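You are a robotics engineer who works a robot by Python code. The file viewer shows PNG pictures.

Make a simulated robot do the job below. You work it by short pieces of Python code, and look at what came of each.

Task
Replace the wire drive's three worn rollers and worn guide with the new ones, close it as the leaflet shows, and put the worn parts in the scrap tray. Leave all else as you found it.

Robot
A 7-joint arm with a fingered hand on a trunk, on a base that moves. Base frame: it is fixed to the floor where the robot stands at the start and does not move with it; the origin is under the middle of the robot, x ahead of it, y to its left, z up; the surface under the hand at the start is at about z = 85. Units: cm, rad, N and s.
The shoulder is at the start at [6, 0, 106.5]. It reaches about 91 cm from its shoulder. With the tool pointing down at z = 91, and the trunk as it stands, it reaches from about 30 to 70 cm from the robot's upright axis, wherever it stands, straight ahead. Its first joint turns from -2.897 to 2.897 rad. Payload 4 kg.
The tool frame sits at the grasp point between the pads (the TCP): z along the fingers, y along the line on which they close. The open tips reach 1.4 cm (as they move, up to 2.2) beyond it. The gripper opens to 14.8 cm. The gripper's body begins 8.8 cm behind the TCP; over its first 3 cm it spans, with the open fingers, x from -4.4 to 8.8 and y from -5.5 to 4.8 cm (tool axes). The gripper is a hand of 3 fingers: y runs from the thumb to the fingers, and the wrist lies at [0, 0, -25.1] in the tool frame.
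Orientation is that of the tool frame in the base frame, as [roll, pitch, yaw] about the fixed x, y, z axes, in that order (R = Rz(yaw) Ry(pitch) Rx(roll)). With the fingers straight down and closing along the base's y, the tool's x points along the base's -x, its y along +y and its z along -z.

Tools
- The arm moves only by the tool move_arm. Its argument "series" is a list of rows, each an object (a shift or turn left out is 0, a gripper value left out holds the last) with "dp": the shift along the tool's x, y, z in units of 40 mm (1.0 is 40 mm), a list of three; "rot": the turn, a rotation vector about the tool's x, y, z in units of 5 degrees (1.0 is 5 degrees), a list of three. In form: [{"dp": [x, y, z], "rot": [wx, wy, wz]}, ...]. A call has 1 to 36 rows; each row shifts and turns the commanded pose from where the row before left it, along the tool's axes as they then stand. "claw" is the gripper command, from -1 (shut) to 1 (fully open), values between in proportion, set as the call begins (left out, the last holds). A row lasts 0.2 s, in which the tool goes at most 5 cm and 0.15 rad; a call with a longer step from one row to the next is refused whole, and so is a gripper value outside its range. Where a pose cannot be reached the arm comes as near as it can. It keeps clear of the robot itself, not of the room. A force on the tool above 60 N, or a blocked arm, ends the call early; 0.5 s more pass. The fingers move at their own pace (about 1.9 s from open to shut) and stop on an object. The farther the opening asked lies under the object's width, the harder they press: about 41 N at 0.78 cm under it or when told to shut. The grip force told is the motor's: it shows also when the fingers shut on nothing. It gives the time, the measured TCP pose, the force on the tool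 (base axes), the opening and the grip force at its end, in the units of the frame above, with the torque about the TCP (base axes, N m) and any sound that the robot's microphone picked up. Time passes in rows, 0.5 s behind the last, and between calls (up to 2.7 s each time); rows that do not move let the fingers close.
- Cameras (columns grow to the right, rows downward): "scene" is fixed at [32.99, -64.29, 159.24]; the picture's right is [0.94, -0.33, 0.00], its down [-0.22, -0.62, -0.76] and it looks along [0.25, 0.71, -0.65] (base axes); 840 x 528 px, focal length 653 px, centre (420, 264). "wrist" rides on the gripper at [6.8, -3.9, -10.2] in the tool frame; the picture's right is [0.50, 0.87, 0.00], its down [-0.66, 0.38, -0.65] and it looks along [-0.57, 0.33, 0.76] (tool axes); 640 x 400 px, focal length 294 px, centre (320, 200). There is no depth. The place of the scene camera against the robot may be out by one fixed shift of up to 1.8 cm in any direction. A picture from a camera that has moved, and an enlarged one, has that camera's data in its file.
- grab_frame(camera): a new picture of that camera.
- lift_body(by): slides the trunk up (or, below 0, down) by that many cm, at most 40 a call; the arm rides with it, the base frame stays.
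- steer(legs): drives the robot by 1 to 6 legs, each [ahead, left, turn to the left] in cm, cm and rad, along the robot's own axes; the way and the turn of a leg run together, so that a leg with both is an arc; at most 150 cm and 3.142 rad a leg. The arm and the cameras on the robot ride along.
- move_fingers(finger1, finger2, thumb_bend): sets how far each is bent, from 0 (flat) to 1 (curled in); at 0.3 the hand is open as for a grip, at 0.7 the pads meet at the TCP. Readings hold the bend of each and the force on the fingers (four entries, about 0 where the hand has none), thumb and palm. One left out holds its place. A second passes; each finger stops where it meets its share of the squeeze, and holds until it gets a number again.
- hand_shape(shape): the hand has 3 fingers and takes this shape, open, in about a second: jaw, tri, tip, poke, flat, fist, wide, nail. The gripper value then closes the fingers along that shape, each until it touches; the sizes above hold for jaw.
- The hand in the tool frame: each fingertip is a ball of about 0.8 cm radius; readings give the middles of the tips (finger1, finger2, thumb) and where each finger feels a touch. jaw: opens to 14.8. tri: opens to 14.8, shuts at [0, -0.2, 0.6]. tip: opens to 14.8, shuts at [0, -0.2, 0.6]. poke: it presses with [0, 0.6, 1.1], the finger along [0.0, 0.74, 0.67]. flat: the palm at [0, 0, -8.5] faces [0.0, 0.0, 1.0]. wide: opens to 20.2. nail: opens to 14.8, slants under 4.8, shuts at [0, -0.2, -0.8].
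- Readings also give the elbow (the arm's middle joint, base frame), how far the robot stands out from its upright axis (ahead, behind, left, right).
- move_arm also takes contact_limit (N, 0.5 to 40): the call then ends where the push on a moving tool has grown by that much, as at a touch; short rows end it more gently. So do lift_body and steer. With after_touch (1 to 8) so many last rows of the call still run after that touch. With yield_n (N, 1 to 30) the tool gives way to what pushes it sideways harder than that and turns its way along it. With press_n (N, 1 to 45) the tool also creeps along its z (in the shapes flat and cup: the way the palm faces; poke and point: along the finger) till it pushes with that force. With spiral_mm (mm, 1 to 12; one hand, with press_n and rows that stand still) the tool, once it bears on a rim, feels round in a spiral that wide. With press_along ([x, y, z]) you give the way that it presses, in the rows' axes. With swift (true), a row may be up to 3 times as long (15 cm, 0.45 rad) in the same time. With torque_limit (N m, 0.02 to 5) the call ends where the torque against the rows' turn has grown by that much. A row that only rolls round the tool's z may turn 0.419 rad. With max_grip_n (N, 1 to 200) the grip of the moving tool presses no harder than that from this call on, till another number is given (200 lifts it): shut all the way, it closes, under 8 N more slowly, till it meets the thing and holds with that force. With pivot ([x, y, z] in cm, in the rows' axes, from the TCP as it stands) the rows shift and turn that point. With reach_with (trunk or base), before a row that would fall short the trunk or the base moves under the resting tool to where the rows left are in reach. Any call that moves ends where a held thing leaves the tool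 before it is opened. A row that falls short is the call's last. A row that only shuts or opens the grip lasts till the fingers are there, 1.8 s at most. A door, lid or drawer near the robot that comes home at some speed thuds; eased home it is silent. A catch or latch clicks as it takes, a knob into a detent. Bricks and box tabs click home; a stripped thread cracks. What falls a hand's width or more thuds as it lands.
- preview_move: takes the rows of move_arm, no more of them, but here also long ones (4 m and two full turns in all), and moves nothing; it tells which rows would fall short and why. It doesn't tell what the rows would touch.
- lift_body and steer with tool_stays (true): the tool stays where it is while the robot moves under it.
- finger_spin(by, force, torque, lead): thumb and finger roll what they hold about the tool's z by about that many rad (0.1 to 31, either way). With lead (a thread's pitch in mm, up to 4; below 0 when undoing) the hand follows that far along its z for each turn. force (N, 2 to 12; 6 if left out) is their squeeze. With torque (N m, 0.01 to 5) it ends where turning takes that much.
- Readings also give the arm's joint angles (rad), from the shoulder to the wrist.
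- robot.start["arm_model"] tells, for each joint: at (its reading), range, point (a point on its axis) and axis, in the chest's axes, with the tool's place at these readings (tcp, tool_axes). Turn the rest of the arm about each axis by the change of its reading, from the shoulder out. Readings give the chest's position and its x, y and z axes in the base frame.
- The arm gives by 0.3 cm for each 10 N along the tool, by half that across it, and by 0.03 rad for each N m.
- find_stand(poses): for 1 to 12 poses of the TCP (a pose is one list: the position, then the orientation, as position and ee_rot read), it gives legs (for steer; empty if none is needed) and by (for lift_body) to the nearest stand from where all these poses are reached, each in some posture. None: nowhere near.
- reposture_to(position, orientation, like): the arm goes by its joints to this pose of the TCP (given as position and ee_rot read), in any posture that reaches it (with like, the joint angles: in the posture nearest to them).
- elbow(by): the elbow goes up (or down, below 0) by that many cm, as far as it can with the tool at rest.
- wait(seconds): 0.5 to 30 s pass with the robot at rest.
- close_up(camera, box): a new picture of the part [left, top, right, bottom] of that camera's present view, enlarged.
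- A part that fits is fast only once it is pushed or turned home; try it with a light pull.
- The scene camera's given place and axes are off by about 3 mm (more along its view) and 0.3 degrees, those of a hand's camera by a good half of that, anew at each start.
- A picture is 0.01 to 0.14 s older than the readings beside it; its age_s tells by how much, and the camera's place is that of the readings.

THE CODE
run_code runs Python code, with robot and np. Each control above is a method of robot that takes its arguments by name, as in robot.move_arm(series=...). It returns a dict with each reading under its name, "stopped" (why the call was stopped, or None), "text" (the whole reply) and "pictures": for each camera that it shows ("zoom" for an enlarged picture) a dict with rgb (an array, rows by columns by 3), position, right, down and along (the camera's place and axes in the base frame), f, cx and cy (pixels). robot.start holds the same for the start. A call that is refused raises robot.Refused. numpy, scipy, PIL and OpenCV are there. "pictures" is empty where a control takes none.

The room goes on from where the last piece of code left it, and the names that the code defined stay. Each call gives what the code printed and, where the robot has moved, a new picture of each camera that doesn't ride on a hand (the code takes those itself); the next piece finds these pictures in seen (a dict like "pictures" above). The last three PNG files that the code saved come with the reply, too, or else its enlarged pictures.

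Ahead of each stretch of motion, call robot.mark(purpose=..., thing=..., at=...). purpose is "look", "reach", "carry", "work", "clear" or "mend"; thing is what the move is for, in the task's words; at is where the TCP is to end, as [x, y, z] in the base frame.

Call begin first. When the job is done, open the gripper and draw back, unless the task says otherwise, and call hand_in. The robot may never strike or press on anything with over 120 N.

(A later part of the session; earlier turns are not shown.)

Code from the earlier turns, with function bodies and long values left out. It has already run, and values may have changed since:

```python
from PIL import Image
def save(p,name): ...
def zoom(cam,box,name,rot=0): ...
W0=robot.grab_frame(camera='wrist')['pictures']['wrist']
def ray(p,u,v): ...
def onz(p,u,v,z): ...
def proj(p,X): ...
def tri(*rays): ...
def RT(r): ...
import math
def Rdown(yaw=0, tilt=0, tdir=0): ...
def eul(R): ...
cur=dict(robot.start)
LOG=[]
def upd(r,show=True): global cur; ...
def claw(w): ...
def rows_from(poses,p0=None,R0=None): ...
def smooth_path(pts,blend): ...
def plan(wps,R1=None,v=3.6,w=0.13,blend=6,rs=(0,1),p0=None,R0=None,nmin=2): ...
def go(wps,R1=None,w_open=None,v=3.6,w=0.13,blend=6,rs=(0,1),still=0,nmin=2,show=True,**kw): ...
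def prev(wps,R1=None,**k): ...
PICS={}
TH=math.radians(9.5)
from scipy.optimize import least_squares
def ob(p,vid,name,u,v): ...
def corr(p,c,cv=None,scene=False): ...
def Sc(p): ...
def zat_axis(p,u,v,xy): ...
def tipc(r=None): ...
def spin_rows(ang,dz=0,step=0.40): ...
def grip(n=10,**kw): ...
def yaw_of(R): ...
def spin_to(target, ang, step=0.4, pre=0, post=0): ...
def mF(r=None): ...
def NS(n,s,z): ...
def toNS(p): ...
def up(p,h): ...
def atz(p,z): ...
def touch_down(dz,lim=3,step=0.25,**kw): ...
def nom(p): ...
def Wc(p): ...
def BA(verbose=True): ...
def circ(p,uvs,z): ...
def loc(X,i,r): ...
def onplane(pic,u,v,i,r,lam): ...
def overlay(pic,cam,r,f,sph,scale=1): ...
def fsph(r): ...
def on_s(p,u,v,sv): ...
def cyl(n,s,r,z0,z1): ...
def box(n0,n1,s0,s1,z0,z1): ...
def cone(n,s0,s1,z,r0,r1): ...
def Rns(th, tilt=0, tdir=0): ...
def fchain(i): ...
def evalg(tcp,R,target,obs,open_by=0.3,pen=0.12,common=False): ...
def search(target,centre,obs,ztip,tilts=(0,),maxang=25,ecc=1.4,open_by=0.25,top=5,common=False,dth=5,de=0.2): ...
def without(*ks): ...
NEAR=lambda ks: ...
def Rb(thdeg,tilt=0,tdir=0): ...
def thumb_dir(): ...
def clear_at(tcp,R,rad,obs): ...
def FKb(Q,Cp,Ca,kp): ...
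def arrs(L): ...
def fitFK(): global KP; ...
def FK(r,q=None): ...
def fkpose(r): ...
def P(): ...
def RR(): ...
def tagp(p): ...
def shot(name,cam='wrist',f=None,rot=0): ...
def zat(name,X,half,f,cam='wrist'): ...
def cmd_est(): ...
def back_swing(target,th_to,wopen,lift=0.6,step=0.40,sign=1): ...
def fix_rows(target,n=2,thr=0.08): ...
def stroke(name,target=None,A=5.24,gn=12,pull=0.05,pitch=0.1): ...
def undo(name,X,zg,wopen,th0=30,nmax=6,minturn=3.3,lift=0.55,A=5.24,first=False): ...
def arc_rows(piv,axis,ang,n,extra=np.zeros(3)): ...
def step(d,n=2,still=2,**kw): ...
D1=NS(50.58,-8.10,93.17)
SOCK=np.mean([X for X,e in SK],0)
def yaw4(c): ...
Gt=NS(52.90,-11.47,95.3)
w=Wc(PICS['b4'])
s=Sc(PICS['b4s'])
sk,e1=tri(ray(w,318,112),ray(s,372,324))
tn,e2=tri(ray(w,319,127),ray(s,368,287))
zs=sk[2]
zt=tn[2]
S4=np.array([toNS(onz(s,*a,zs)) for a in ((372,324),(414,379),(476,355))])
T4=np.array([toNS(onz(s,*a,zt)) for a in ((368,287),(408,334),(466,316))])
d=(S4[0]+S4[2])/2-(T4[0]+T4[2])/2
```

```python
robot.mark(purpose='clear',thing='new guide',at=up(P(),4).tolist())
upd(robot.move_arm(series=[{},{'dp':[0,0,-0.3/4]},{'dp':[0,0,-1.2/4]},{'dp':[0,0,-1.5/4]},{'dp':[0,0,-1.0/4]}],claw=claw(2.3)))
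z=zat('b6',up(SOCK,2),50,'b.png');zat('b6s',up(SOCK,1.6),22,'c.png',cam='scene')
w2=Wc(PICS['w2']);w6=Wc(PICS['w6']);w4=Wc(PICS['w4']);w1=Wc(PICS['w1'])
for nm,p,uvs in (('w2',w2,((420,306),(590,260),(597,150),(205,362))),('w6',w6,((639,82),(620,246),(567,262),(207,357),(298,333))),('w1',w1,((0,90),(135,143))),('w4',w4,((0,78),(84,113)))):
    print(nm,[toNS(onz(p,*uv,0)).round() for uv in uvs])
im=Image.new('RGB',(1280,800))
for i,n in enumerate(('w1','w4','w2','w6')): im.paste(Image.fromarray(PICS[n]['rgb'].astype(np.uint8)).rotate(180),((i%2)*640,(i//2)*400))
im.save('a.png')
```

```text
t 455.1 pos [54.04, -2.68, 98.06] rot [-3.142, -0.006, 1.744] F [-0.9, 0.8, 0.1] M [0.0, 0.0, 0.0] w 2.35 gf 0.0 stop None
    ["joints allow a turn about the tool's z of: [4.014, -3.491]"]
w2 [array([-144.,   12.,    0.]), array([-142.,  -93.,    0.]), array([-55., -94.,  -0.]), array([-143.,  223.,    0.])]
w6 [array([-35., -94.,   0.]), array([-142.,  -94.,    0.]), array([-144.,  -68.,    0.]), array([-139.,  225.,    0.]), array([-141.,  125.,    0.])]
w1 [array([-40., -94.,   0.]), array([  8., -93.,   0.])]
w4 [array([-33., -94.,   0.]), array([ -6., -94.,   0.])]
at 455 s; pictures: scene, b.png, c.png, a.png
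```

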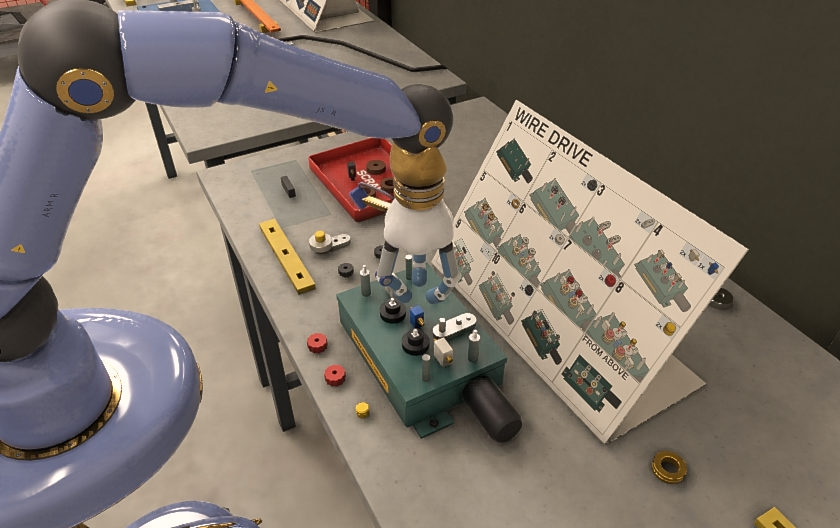

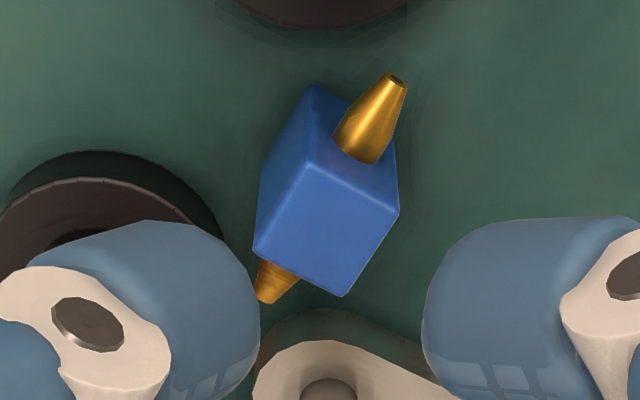

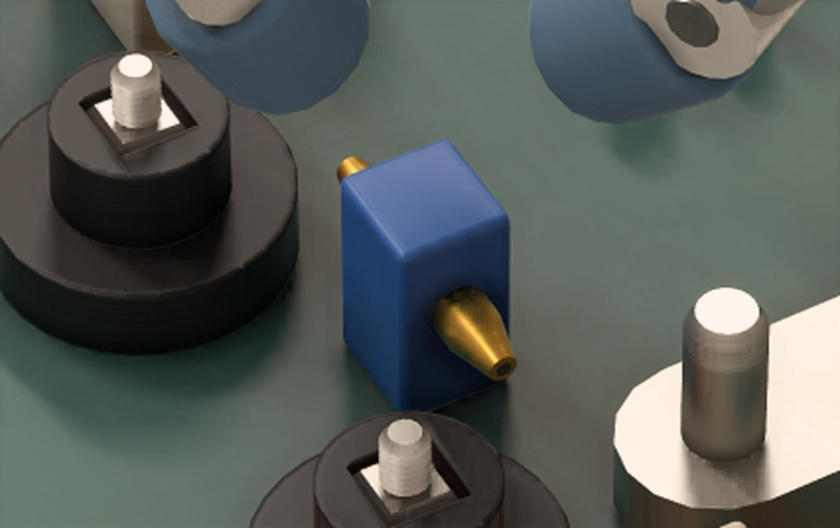

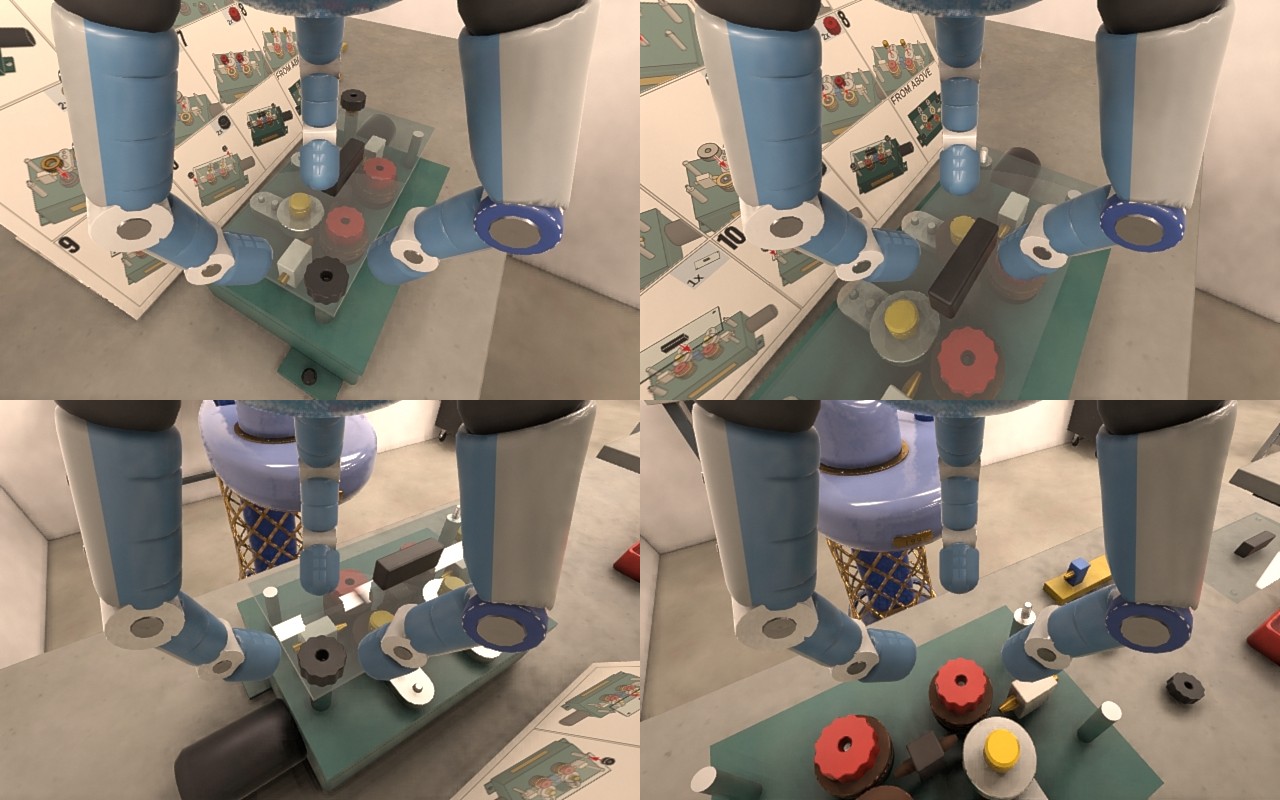

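```python
w=Wc(PICS['b6']);s=Sc(PICS['b6s'])
print([toNS(tri(ray(w,*a),ray(s,*b))[0]) for a,b in (((307,159),(342,180)),((401,212),(447,139)),((342,298),(510,214)),((251,250),(403,256)))])
print(set(tuple(l['trunk travel left (down, up)']) for l in LOG))
L1=NS(56,17,94)
robot.mark(purpose='look',thing='clearance of the trunk over the bench, on the way to the far new roller',at=L1.tolist())
go([atz(P(),101),NS(55,10,101),L1],Rb(48),w=0.145,blend=5,rs=(0.03,1))
r=upd(robot.lift_body(by=9,tool_stays=True));print(cur['trunk travel left (down, up)'],cur['chest position'],cur['stands out'],toNS(P()),cur['joint angles'])
p=shot('look1',f='a.png',rot=180)
z=tagp(robot.close_up(camera='wrist',box=[300,220,520,400])['pictures']['zoom']);PICS['body3']=z
Image.fromarray(z['rgb'].astype(np.uint8)).save('b.png')
```

```text
[array([ 51.959, -10.749,  93.823]), array([ 53.377, -10.749,  93.841]), array([ 53.377, -12.247,  93.894]), array([ 51.952, -12.242,  93.879])]
{(-50.0, 9.0), (-50.1, 8.9), (-50.2, 8.8)}
t 459.3 pos [52.41, 25.87, 93.87] rot [3.137, -0.005, -0.565] F [-0.3, 0.7, 0.3] M [0.02, 0.01, 0.01] w 2.35 gf 0.0 stop None
    ["joints allow a turn about the tool's z of: [0.873, -6.283]"]
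t 461.2 pos [52.43, 25.97, 93.8] rot [3.138, -0.005, -0.563] F [-0.4, 0.0, -0.1] M [0.0, 0.02, 0.02] w 2.35 gf 0.1 stop None
[-59.0, 0.0] [0.07, 0.04, 115.27] [63.3, 28.5, 33.3, 26.1] [56.033 16.884 93.79 ] [-0.497, 0.773, 0.021, 1.496, -0.028, 0.876, 2.667]
at 461 s; pictures: scene, a.png, b.png
```

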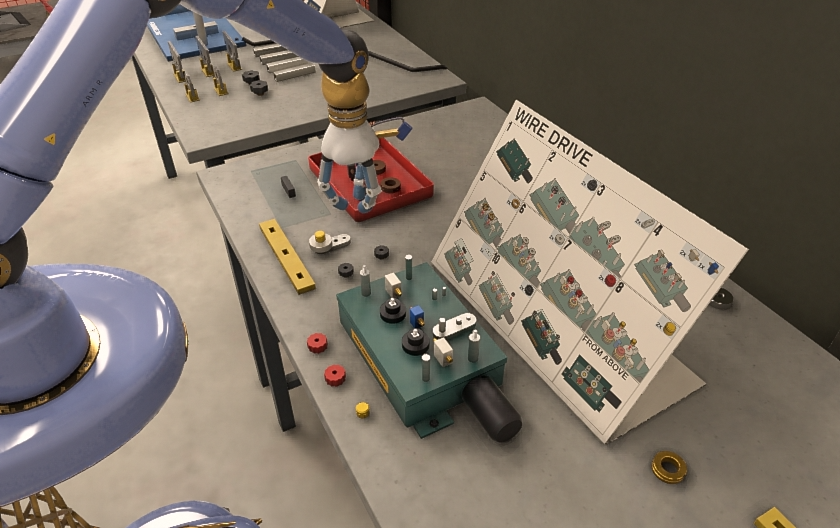

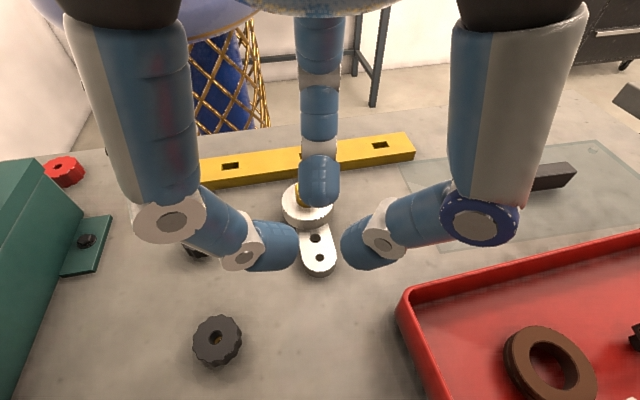

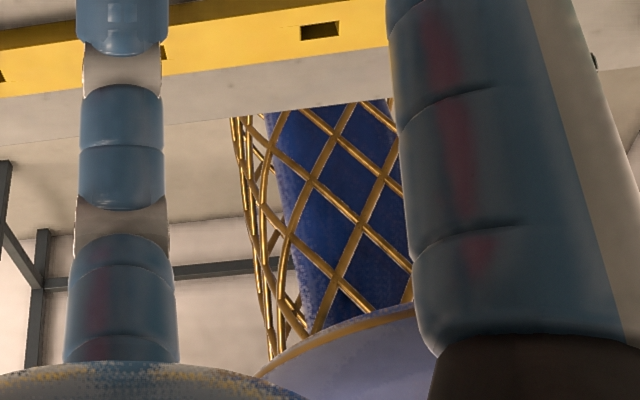

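```python
for nm,uvs in (('hub2',((379,230),(438,209),(473,252),(410,273))),('b6s',((342,180),(447,139),(510,214),(403,256)))):
    s=Sc(PICS[nm]);print(nm,toNS(zat_axis(s,*np.mean(uvs,0),SOCK)))
b=Wc(PICS['body3']);print(b['position'])
for k,uv in {'low':(412,303),'low2':(350,319),'low3':(300,343),'low4':(255,376),'rim':(412,316),'latL':(229,118),'latL2':(270,358),'colL':(267,115),'colL2':(305,330)}.items():
    o,d=ray(b,*uv);print(k,'az %.1f'%math.degrees(math.atan2(d[1],d[0])),[ (o+d*(x-o[0])/d[0]).round(1).tolist() for x in (24,18,12,6,0,-10)])
zoom('scene',[0,440,280,528],'a.png');zoom('scene',[0,240,260,528],'b.png')
S1_=Sc(robot.grab_frame(camera='scene')['pictures']['scene'])
```

```text
hub2 [ 52.63  -11.493  93.838]
b6s [ 52.654 -11.506  93.864]
[ 60.166  25.72  103.873]
low az -159.0 [[24.0, 11.9, 90.2], [18.0, 9.6, 87.9], [12.0, 7.3, 85.7], [6.0, 5.0, 83.4], [0.0, 2.7, 81.1], [-10.0, -1.2, 77.3]]
low2 az -163.8 [[24.0, 15.2, 90.9], [18.0, 13.5, 88.7], [12.0, 11.8, 86.6], [6.0, 10.0, 84.4], [0.0, 8.3, 82.3], [-10.0, 5.4, 78.7]]
low3 az -168.0 [[24.0, 18.0, 91.9], [18.0, 16.7, 90.0], [12.0, 15.5, 88.0], [6.0, 14.2, 86.0], [0.0, 12.9, 84.0], [-10.0, 10.8, 80.7]]
low4 az -171.7 [[24.0, 20.5, 93.3], [18.0, 19.6, 91.6], [12.0, 18.7, 89.8], [6.0, 17.9, 88.1], [0.0, 17.0, 86.3], [-10.0, 15.5, 83.4]]
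rim az -159.3 [[24.0, 12.1, 90.8], [18.0, 9.8, 88.6], [12.0, 7.6, 86.5], [6.0, 5.3, 84.3], [0.0, 3.0, 82.1], [-10.0, -0.7, 78.5]]
latL az -170.6 [[24.0, 19.7, 78.6], [18.0, 18.7, 74.4], [12.0, 17.8, 70.2], [6.0, 16.8, 66.0], [0.0, 15.8, 61.8], [-10.0, 14.1, 54.7]]
latL2 az -170.4 [[24.0, 19.6, 92.6], [18.0, 18.6, 90.7], [12.0, 17.6, 88.8], [6.0, 16.6, 86.9], [0.0, 15.6, 85.1], [-10.0, 13.9, 81.9]]
colL az -166.8 [[24.0, 17.2, 78.4], [18.0, 15.8, 74.2], [12.0, 14.4, 70.0], [6.0, 13.0, 65.7], [0.0, 11.6, 61.5], [-10.0, 9.3, 54.5]]
colL2 az -167.4 [[24.0, 17.6, 91.4], [18.0, 16.3, 89.3], [12.0, 14.9, 87.2], [6.0, 13.6, 85.1], [0.0, 12.3, 83.0], [-10.0, 10.0, 79.6]]
at 461 s; pictures: a.png, b.png
```

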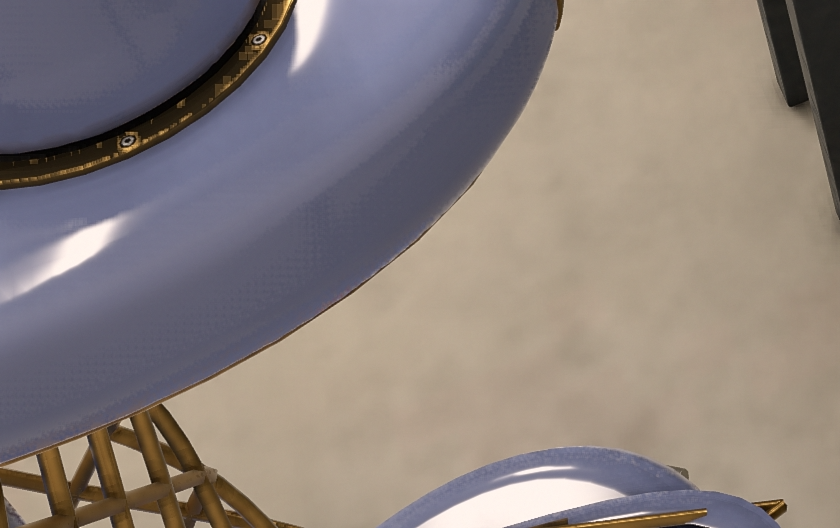

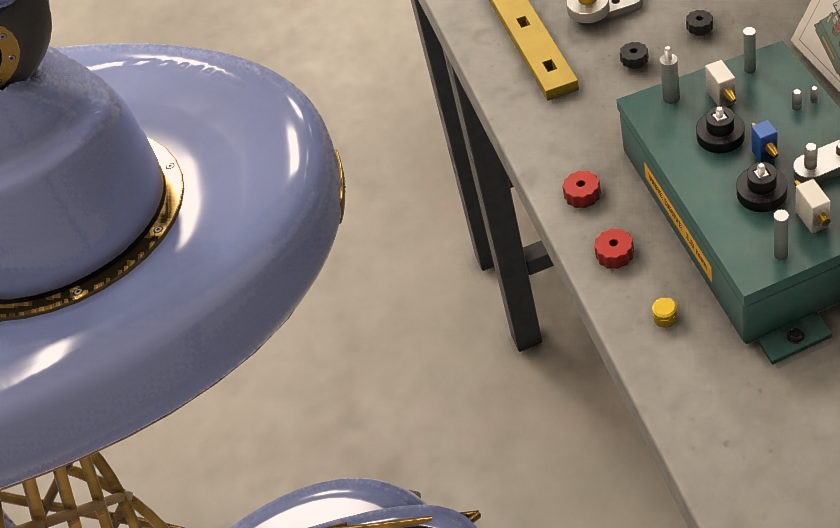

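```python
za=Sc(zoom('scene',[0,440,280,528],'a.png'))
b3=Wc(PICS['body3']);b2=Wc(PICS['body2']);b1=Wc(PICS['body'])
rays=[ray(za,*uv)+(0,) for uv in ((0,466),(150,404),(270,344),(380,271),(470,186))]+[ray(b3,*uv)+(0,) for uv in ((412,311),(350,327),(300,347),(258,376))]
rays+=[ray(b2,*uv)+(8.8,) for uv in ((330,146),(400,164),(240,159))]+[ray(b1,*uv)+(8.8,) for uv in ((300,177),(380,195),(420,222))]
def res(x):
    out=[]
    for o,d,dz in rays:
        X=o+d*((x[3]-dz)-o[2])/d[2];out.append(math.hypot(X[0]-x[0],X[1]-x[1])-x[2])
    return np.array(out)
o=least_squares(res,[6,3,17,89]);print(o.x,o.fun)
for uv in ((380,527),(590,446),(785,505),(680,470)):
    print(uv,[onz(za,*uv,zz).round(1) for zz in (10,20,30,40)])
for uv in ((160,403),(205,472),(290,527)):
    o_,d=ray(za,*uv);print('lattice',[(o_+d*(y-o_[1])/d[1]).round(1) for y in (-5,0,5)])
print(cur['robot x, y, heading'])
```

```text
[ 4.867  3.632 15.112 88.682] [ 1.185 -0.268 -0.59  -0.324  0.322  0.266  0.049 -0.225 -0.443  0.341
 -0.177  0.62  -0.111 -0.505 -0.141]
(380, 527) [array([-7.4, 30.7, 10. ]), array([-4.7, 24.4, 20. ]), array([-1.9, 18. , 30. ]), array([ 0.8, 11.6, 40. ])]
(590, 446) [array([ 8.8, 32.4, 10. ]), array([10.4, 25.9, 20. ]), array([12.1, 19.4, 30. ]), array([13.7, 13. , 40. ])]
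(785, 505) [array([23. , 22.1, 10. ]), array([23.7, 16.4, 20. ]), array([24.4, 10.6, 30. ]), array([25.1,  4.8, 40. ])]
(680, 470) [array([15.4, 27.9, 10. ]), array([16.6, 21.7, 20. ]), array([17.8, 15.5, 30. ]), array([19.1,  9.4, 40. ])]
lattice [array([ 2.9, -5. , 80.4]), array([ 0.3,  0. , 73.7]), array([-2.3,  5. , 67.1])]
lattice [array([ 2.8, -5. , 74.5]), array([ 0.2,  0. , 67.4]), array([-2.4,  5. , 60.3])]
lattice [array([ 4.6, -5. , 68.3]), array([ 2.1,  0. , 60.7]), array([-0.3,  5. , 53. ])]
[-0.27, -0.11, 0.005]
at 461 s; pictures: a.png
```

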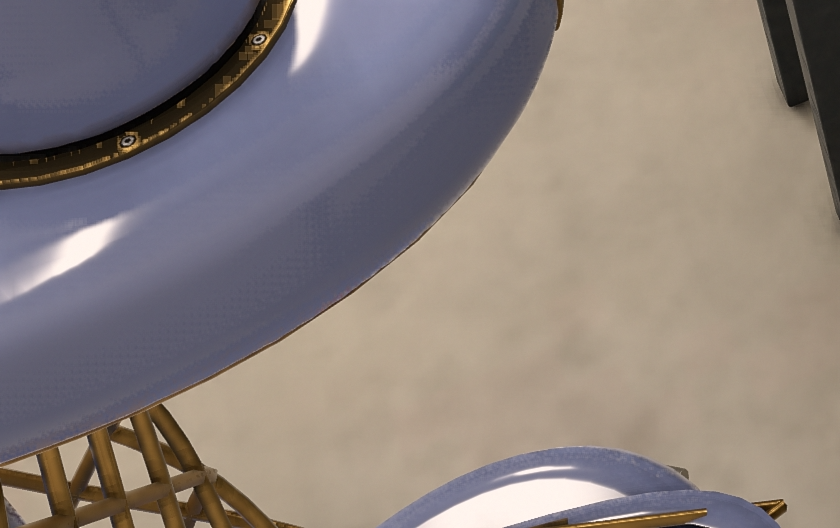

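```python
def base_now():
    c=np.array(cur['chest position']);a=np.array(cur['chest axes'])[0];return c[:2],math.atan2(a[1],a[0])
def leg_to(p0,h0,p1,h1):
    dh=h1-h0;d=np.array(p1)-np.array(p0);a=-(h0+dh/2);k=1 if abs(dh)<1e-6 else (dh/2)/math.sin(dh/2)
    return [float(k*(math.cos(a)*d[0]-math.sin(a)*d[1])),float(k*(math.sin(a)*d[0]+math.cos(a)*d[1])),float(dh)]
def show_base():
    p,h=base_now();print('base ns',toNS(np.r_[p,0])[:2],'heading',round(math.degrees(h-TH),2),'odo',cur['robot x, y, heading'],'chest z',cur['chest position'][2],'TCP',toNS(P()),'read',toNS(np.array(cur['position'])))
p,h=base_now();leg=leg_to(p,h,NS(19.0,8.5,0)[:2],TH);print(leg)
robot.mark(purpose='reach',thing='new drive roller at the back left',at=NS(97.3,24,87.5).tolist())
r=upd(robot.steer(legs=[leg]));show_base();print(cur['stands out'])
p=shot('look2',f='a.png',rot=180)
```

```text
[18.1786191131389, 10.021572319176407, 0.16580627893946132]
t 463.4 pos [64.84, 45.7, 93.77] rot [3.135, -0.005, -0.4] F [0.5, 0.0, 0.2] M [-0.03, 0.0, 0.01] w 2.35 gf 0.1 stop None
base ns [19.028  8.405] heading -0.06 odo [17.53, 11.81, 0.163] chest z 115.33 TCP [71.52  34.271 93.837] read [71.493 34.372 93.77 ]
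[63.4, 33.8, 33.3, 31.0]
at 463 s; pictures: scene, a.png
```

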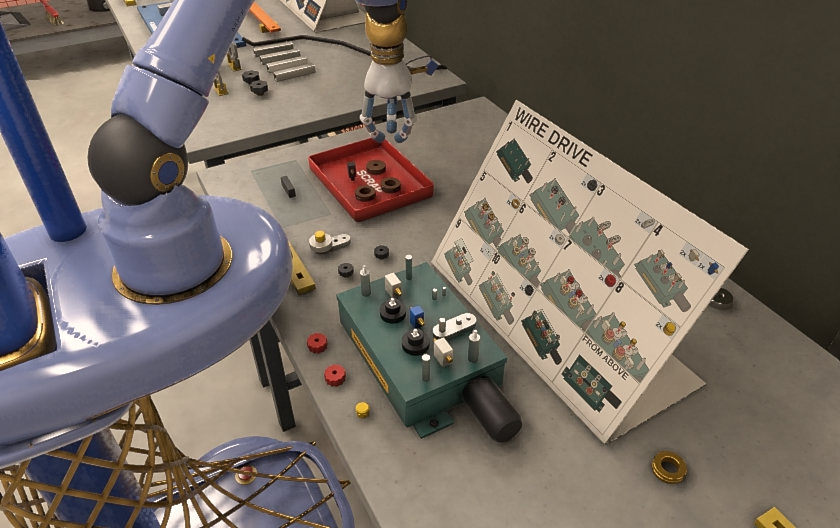

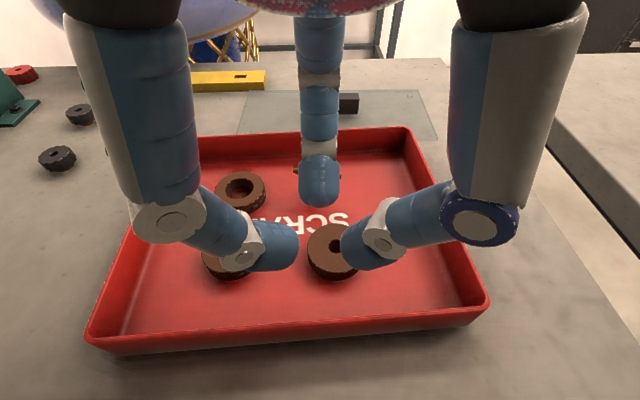

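```python
ZT=85.05
print(toNS(onz(Wc(W0),349.3,330,ZT+0.6)),toNS(onz(Wc(PICS['w5']),571,374,ZT+0.6)))
RG2=onz(Wc(W0),349.3,330,ZT+0.6)
sh=FK(cur)[2][1];dv=toNS(RG2)-toNS(sh);hd=math.atan2(dv[1],dv[0]);print(toNS(sh),np.hypot(*dv[:2]),math.degrees(hd))
def Rtilt(thdeg,tiltdeg,hd): return Rb(thdeg,math.radians(tiltdeg),hd)
eh=NS(math.cos(hd),math.sin(hd),0)
for tl in (20,24,28):
    prev([atz(RG2-eh*8,95),atz(RG2+eh*0.6,87.2)],Rtilt(180+math.degrees(hd),tl,hd),rs=(0,0.7),w=0.145)
```

```text
[95.812 23.645 85.65 ] [96.48  24.303 85.65 ]
[ 24.969   8.365 115.364] 72.47212275622648 12.171605694938087
26 every row is in reach
fingertips at the last pose, as now bent (base frame): [[91.5, 41.4, 87.0], [92.7, 38.3, 87.0], [89.6, 38.9, 86.0]]
26 every row is in reach
fingertips at the last pose, as now bent (base frame): [[91.5, 41.4, 87.1], [92.8, 38.3, 87.1], [89.7, 38.9, 85.9]]
26 every row is in reach
fingertips at the last pose, as now bent (base frame): [[91.6, 41.4, 87.2], [92.8, 38.3, 87.2], [89.8, 38.9, 85.8]]
at 463 s; pictures: scene
```

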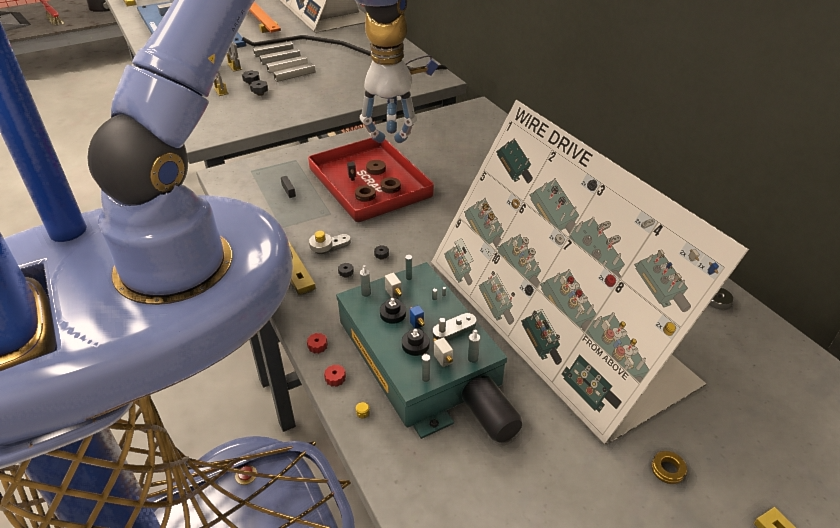

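```python
Rt=Rtilt(180+math.degrees(hd),24,hd)
go([atz(RG2-eh*8,95),atz(RG2+eh*0.0,89.6)],Rt,rs=(0,0.8),w=0.145,still=1);show_base()
z=zat('rg2a',up(RG2,0.5),70,'a.png');print(proj(Wc(z),up(RG2,0.6)),cur['joint angles'])
shot('rg2full',f='b.png',rot=180)
```

```text
t 468.4 pos [90.5, 39.16, 89.76] rot [2.722, -0.001, 1.954] F [-0.1, -0.1, 0.0] M [-0.01, 0.02, -0.02] w 2.36 gf 0.1 stop None
    ["joints allow a turn about the tool's z of: [3.316, -3.491]"]
base ns [18.875  8.4  ] heading -0.07 odo [17.5, 11.78, 0.163] chest z 115.37 TCP [95.672 23.647 89.706] read [95.722 23.686 89.76 ]
[323.388 205.746] [-0.002, 1.211, 0.497, 0.93, -0.663, 0.7, 0.314]
at 468 s; pictures: scene, a.png, b.png
```

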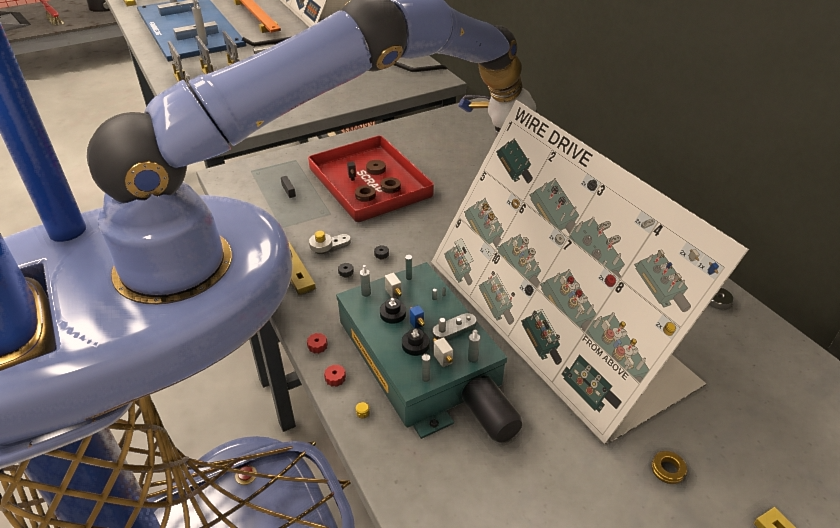

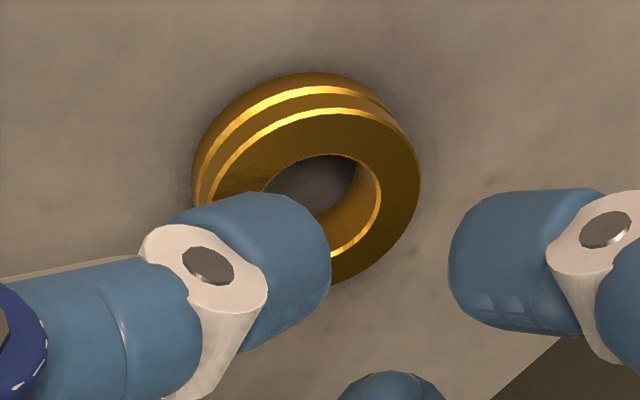

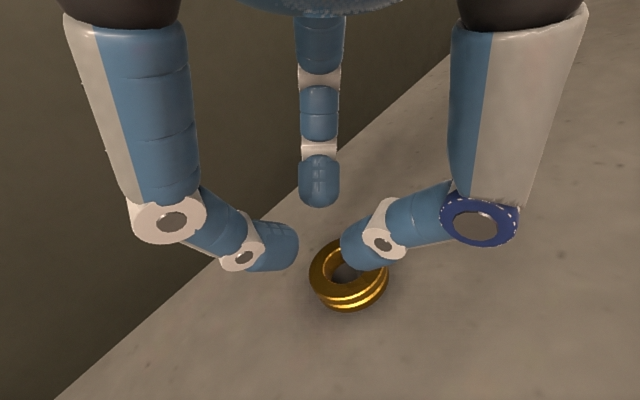

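```python
w=Wc(PICS['rg2a'])
for zz in (86.15,86.3):
    c,r_,e=circ(w,[(209,200),(245,148),(300,118),(345,113),(395,127),(419,168),(412,220),(375,265),(335,284)],zz);print(toNS(c),r_,e)
    c2,r2,e=circ(w,[(265,188),(300,161),(335,154),(368,165),(381,195),(365,232),(332,256)],zz);print(toNS(c2),r2,e)
RG2,r_,e=circ(w,[(265,188),(300,161),(335,154),(368,165),(381,195),(365,232),(332,256)],86.25)
toff=RR()@np.array(cur['fingertips'][2])
T=RG2+eh*0.15+[0,0,1.2]-toff;print(toNS(T))
prev([T,T-[0,0,1.2]],Rt)
robot.mark(purpose='reach',thing='new drive roller at the back left',at=(T-[0,0,0.9]).tolist())
go([up(T,0.5),T],Rt,v=1.2,blend=1);touch_down(1.2,1.5,step=0.2);show_base()
print('thumb',toNS(P()+RR()@np.array(cur['fingertips'][2])),cur.get('touch'))
z=zat('rg2b',up(RG2,0.5),70,'a.png')
```

```text
[95.877 23.464 86.15 ] 1.9745985464318379 0.03439408649291842
[95.887 23.482 86.15 ] 1.1743626453126434 0.017352677395564786
[95.755 23.532 86.3  ] 1.948081272006971 0.033932201498816594
[95.765 23.55  86.3  ] 1.1585918970855056 0.01711964486018469
[97.417 23.861 88.861]
2 every row is in reach
fingertips at the last pose, as now bent (base frame): [[92.7, 41.6, 87.5], [93.9, 38.6, 87.5], [90.8, 39.2, 86.3]]
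t 469.2 pos [92.2, 39.91, 88.71] rot [2.723, -0.002, 1.946] F [0.5, -0.8, -0.4] M [0.0, -0.06, -0.02] w 2.36 gf 0.1 stop None
    ["joints allow a turn about the tool's z of: [3.142, -3.316]"]
t 470.7 pos [92.14, 39.7, 87.57] rot [2.723, 0.001, 1.945] F [-0.4, 0.1, -0.4] M [0.02, -0.03, 0.01] w 2.36 gf 0.2 stop None
    ["joints allow a turn about the tool's z of: [3.142, -3.316]"]
base ns [18.872  8.38 ] heading -0.07 odo [17.5, 11.78, 0.163] chest z 115.37 TCP [97.418 23.855 87.644] read [97.429 23.948 87.57 ]
thumb [95.953 23.565 86.231] None
at 471 s; pictures: scene, a.png
```

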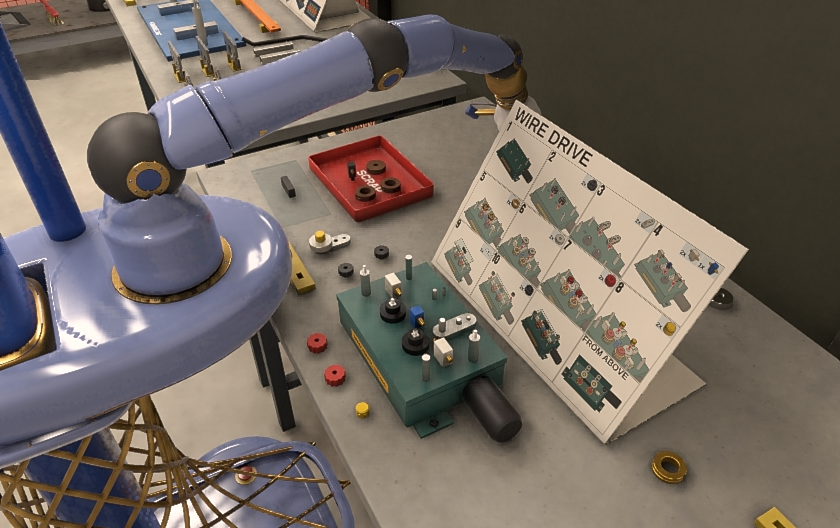

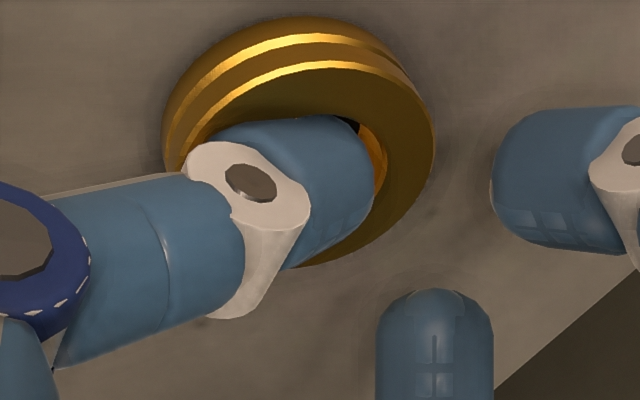

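```python
robot.mark(purpose='carry',thing='new drive roller at the back left',at=(P()-eh*11).tolist())
r=go([P()-eh*11],Rt,v=0.5,contact_limit=10);show_base()
z=zat('rg2c',P()+RR()@np.array(cur['fingertips'][2]),70,'a.png')
if not r['stopped']:
    RG2=atz(P()+RR()@np.array(cur['fingertips'][2])-eh*0.2,86.25)
    robot.mark(purpose='reach',thing='new drive roller',at=atz(RG2,86.5).tolist())
    go([up(P(),2.2)+eh*0.0,atz(RG2,89.6)],Rb(240),blend=1.5,rs=(0.25,1),w=0.145)
    z=zat('rg2d',RG2,70,'b.png');show_base();print(proj(Wc(z),RG2))
```

```text
t 477.0 pos [81.86, 35.62, 87.73] rot [2.723, 0.001, 1.945] F [0.4, -0.6, 0.3] M [-0.04, 0.01, 0.0] w 2.35 gf 0.0 stop None
    ['touch: [-, -, [-0.07, -3.12, 0.18]]', "joints allow a turn about the tool's z of: [3.84, -3.84]"]
base ns [18.862  8.382] heading -0.07 odo [17.5, 11.78, 0.163] chest z 115.32 TCP [86.563 21.571 87.629] read [86.616 21.621 87.73 ]
t 479.9 pos [80.31, 34.83, 89.45] rot [3.138, -0.004, 2.787] F [-0.4, 0.0, -0.7] M [0.02, 0.01, -0.04] w 2.43 gf 0.2 stop None
    ["joints allow a turn about the tool's z of: [4.014, -2.618]"]
base ns [18.862  8.382] heading -0.07 odo [17.5, 11.78, 0.163] chest z 115.32 TCP [84.895 21.061 89.464] read [84.957 21.097 89.45 ]
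[321.842 201.182]
at 480 s; pictures: scene, a.png, b.png
```

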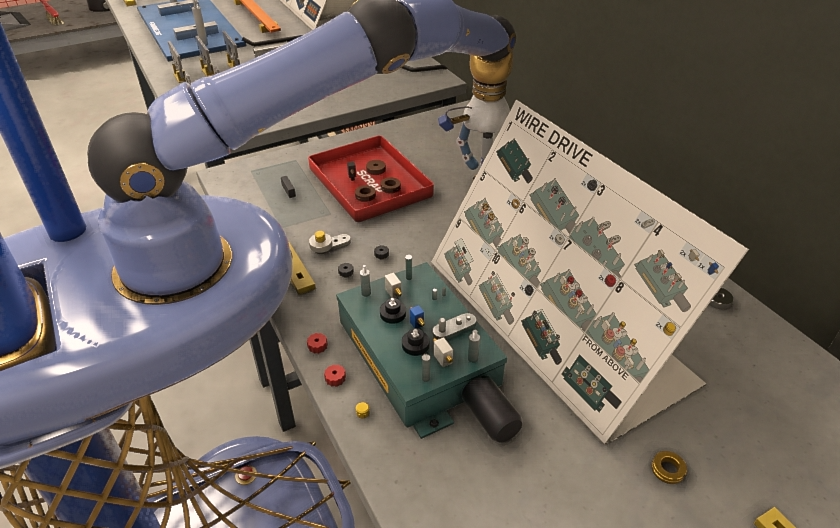

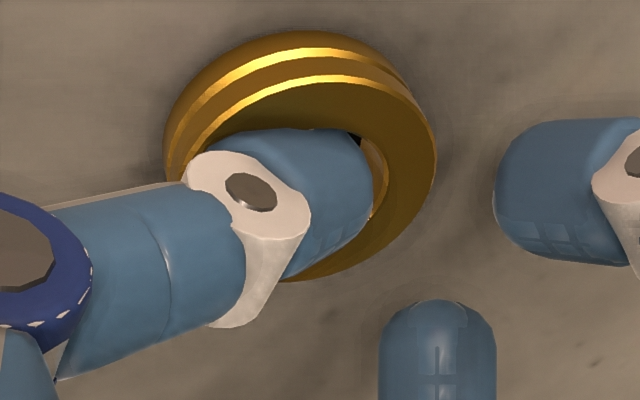

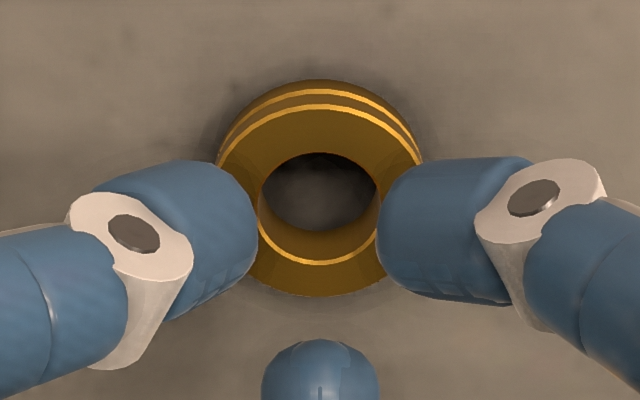

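```python
w=Wc(PICS['rg2d']);RG2,r_,e=circ(w,[(258,210),(272,174),(318,152),(365,172),(380,210),(362,250),(320,265),(276,249)],86.25);print(toNS(RG2),r_,e)
def pick_flat(c,R,wopen=5.2,gn=10,zfloor=86.5):
    go([atz(c,88.2),atz(c,zfloor+0.45)],R,w_open=wopen,v=0.9,blend=0.8,nmin=4,show=False)
    r=touch_down(0.8,1.2,step=0.13);print('at',toNS(P()))
    r=upd(robot.move_arm(series=[{'dp':[0,0,-0.04/4]},{}],claw=-1,max_grip_n=gn));print(toNS(P()),toNS(tipc()[0]),tipc()[1:],cur['fingertips'],cur['finger forces'])
pick_flat(RG2,Rb(240))
robot.mark(purpose='carry',thing='new drive roller',at=atz(D1,93.45).tolist())
off_t=tipc()[1];Dt=atz(D1-RR()@np.r_[off_t,0],95.9)
go([atz(P(),96),NS(62,14,101),atz(Dt,101),Dt],Rb(240),blend=5,still=1);show_base()
print(toNS(tipc()[0]),tipc()[1:],cur['fingertips'])
z=zat('rg2e',up(P(),-1.3),70,'a.png');zat('rg2s',up(D1,0.8),26,'b.png',cam='scene')
```

```text
[85.079 21.114 86.25 ] 1.1361787791806792 0.04217724533647238
t 482.8 pos [80.46, 35.06, 86.6] rot [3.138, -0.004, 2.787] F [-0.4, -0.7, 1.3] M [0.01, -0.05, 0.01] w 5.34 gf 0.1 stop stopped in row 7: the force on the tool changed by as much as was asked; the commanded pose now lies on the row's line, as far along as the tool got
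    ['touch: [[2.98, 1.39, 1.46], [-3.0, 1.5, 1.6], -]', "joints allow a turn about the tool's z of: [4.014, -2.618]", "stopped in row 7: the force on the tool changed by as much as was asked; the commanded pose now lies on the row's line, as far along as the tool got"]
at [85.123 21.194 86.553]
t 484.3 pos [80.38, 35.08, 86.49] rot [3.139, -0.004, 2.787] F [-0.1, -0.5, -0.4] M [-0.01, -0.02, 0.02] w 3.63 gf 6.9 stop None
    ['touch: [[1.7, 0.95, 0.56], [-1.56, 0.87, 0.44], [0.11, -2.1, 0.67]]', "joints allow a turn about the tool's z of: [4.014, -2.618]"]
[85.097 21.249 86.511] [84.955 21.194 85.934] (array([ 0.094, -0.12 ]), np.float64(2.5707342818884698)) [[2.21, 1.34, 0.6], [-2.1, 1.22, 0.53], [0.04, -2.69, 0.6]] [5.9, 5.2, 0.0, 0.0, 5.7, 0.0]
t 489.0 pos [51.41, 0.52, 95.85] rot [-3.141, 0.006, 2.786] F [0.2, 1.0, -1.5] M [-0.02, 0.02, 0.02] w 3.68 gf 10.0 stop None
    ['touch: [[1.59, 1.1, 0.56], [-1.66, 0.92, 0.48], [0.1, -2.13, 0.52]]', "joints allow a turn about the tool's z of: [5.76, -2.443]"]
base ns [18.851  8.374] heading -0.07 odo [17.5, 11.78, 0.163] chest z 115.33 TCP [50.703 -7.986 95.806] read [50.791 -7.972 95.85 ]
[50.586 -8.033 95.27 ] (array([ 0.081, -0.098]), np.float64(2.45896875246636)) [[2.11, 1.29, 0.58], [-2.02, 1.18, 0.51], [-0.11, -2.55, 0.52]]
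at 489 s; pictures: scene, a.png, b.png
```

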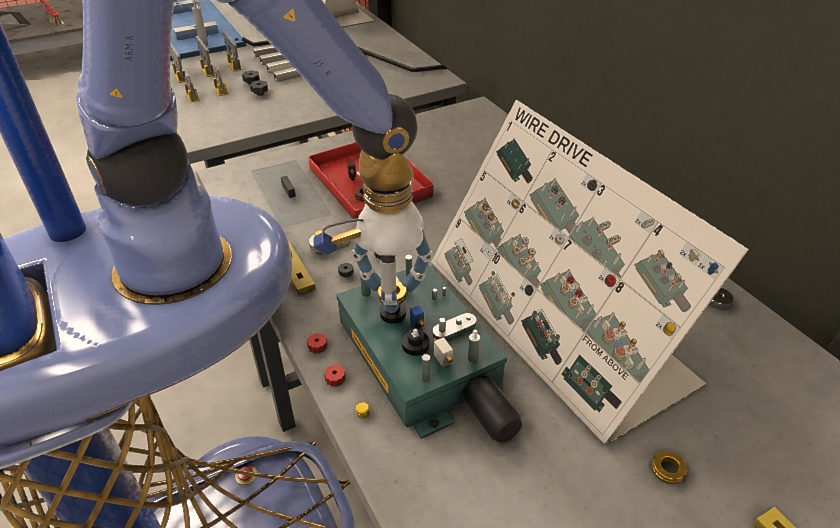

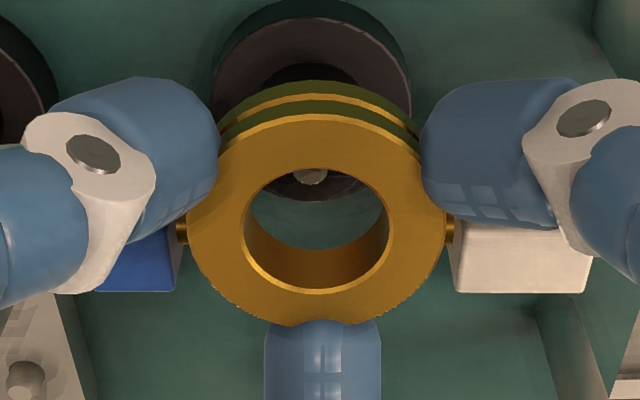

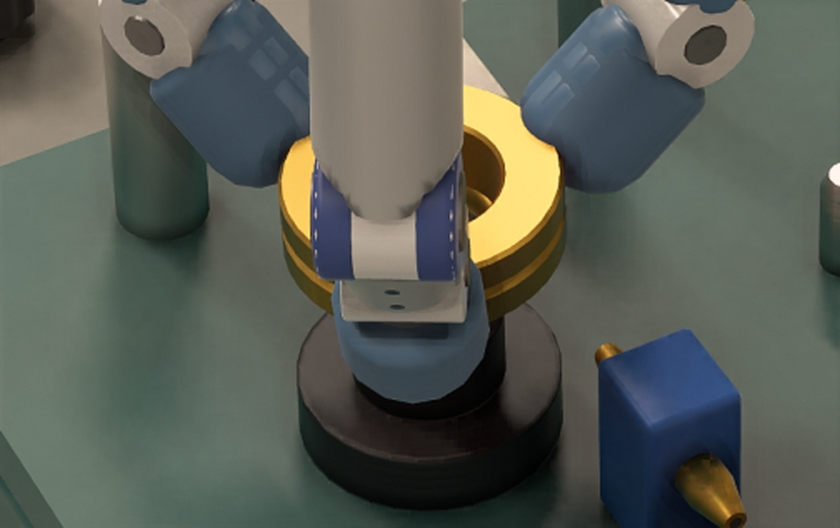

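```python
w=Wc(PICS['rg2e']);s=Sc(PICS['rg2s'])
for zz in (95.4,95.55,95.7):
    a=circ(w,[(241,232),(262,187),(318,167),(373,188),(394,232),(372,276),(318,294),(263,276)],zz);b=circ(s,[(279,178),(293,143),(490,91),(545,133),(560,178),(540,229),(480,262),(310,243)],zz)
    print(zz,toNS(a[0]),round(a[1],2),round(a[2],2),toNS(b[0]),round(b[1],2),round(b[2],2))
a=circ(w,[(212,100),(235,48),(311,16),(385,46),(411,100)],92.0);b=circ(s,[(297,380),(318,435),(375,470),(430,478),(500,465),(548,425),(563,380),(545,325),(312,335)],92.0)
print('hub',toNS(a[0]),a[1:],toNS(b[0]),b[1:],'stud',toNS(onz(w,310.5,171,94.05)))
```

```text
95.4 [50.74  -8.035 95.4  ] 1.2 0.02 [50.749 -7.701 95.4  ] 1.97 0.04
95.55 [50.628 -8.035 95.55 ] 1.19 0.02 [50.681 -7.846 95.55 ] 1.96 0.04
95.7 [50.517 -8.035 95.7  ] 1.17 0.02 [50.613 -7.99  95.7  ] 1.96 0.04
hub [50.491 -8.154 92.   ] (1.826848337777665, np.float64(0.0025801812685333214)) [50.524 -8.276 92.   ] (1.9297873209524825, np.float64(0.04611810284415285)) stud [50.437 -8.154 94.05 ]
at 489 s; pictures: none, as the robot has not moved
```

```python
step(NS(-0.07,-0.14,-0.7),2,0)
r=touch_down(2.2,3,step=0.2);print(toNS(P()),toNS(tipc()[0]),cur.get('touch'))
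z=zat('rg2f',up(P(),-1.0),70,'a.png');zat('rg2s2',up(D1,0.3),26,'b.png',cam='scene')
```

```text
P [50.592 -8.109 95.093] c [50.475 -8.156 94.556] F [-1.134 -0.114  0.2  ] M [ 0.021  0.007 -0.03 ] w 3.69 ff [8.2, 7.5, 7.9] tips [[2.11, 1.29, 0.58], [-2.02, 1.18, 0.51], [-0.11, -2.55, 0.52]] tz [0.66, 0.47, 0.47] None
t 492.5 pos [51.29, 0.49, 93.45] rot [3.141, 0.006, 2.785] F [-0.2, -0.1, 1.6] M [-0.01, -0.04, 0.01] w 3.57 gf 10.4 stop stopped in row 11: the force on the tool changed by as much as was asked; the commanded pose now lies on the row's line, as far along as the tool got
    ['touch: [[1.62, 1.13, 0.58], [-1.64, 0.92, 0.61], [0.03, -1.98, 0.48]]', "joints allow a turn about the tool's z of: [5.76, -2.443]", "stopped in row 11: the force on the tool changed by as much as was asked; the commanded pose now lies on the row's line, as far along as the tool got"]
[50.621 -8.024 93.417] [50.54 -8.07 92.85] [[1.62, 1.13, 0.58], [-1.64, 0.92, 0.61], [0.03, -1.98, 0.48]]
at 492 s; pictures: scene, a.png, b.png
```

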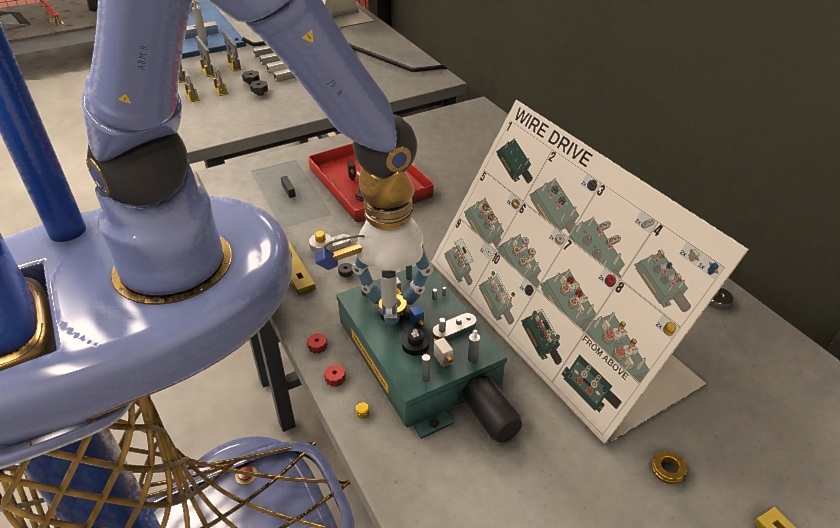

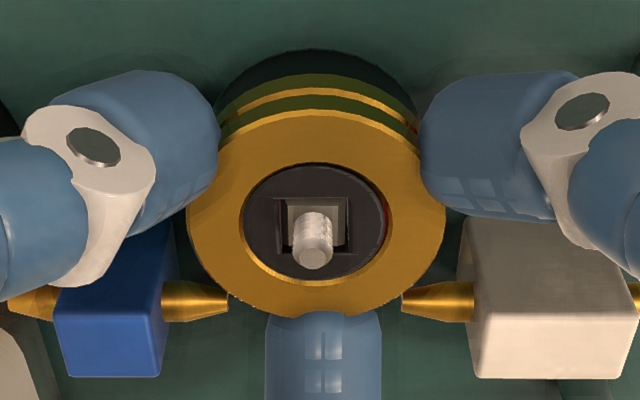

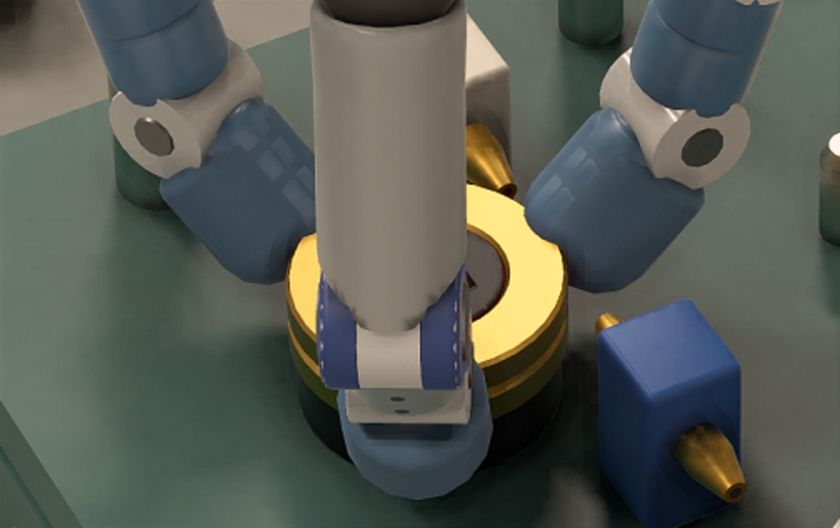

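```python
robot.mark(purpose='clear',thing='new drive roller',at=up(P(),9).tolist())
upd(robot.move_arm(series=[{},{}],claw=claw(4.7)),False)
go([up(P(),4),NS(53,-12,103)],blend=3)
zat('rg2s3',up(D1,0.3),26,'b.png',cam='scene')
zb=Sc(zoom('scene',[100,380,380,528],'a.png'));print(zb['f'],zb['cx'],zb['cy'],cur['stands out'])
```

```text
t 495.8 pos [54.24, -3.25, 103.03] rot [-3.141, 0.005, 2.787] F [0.7, 0.5, 0.6] M [0.02, 0.01, -0.02] w 4.5 gf 0.0 stop None
    ["joints allow a turn about the tool's z of: [4.538, -2.443]"]
1958.3 960.0 -264.0 [41.1, 33.8, 33.3, 31.1]
at 496 s; pictures: scene, b.png, a.png
```

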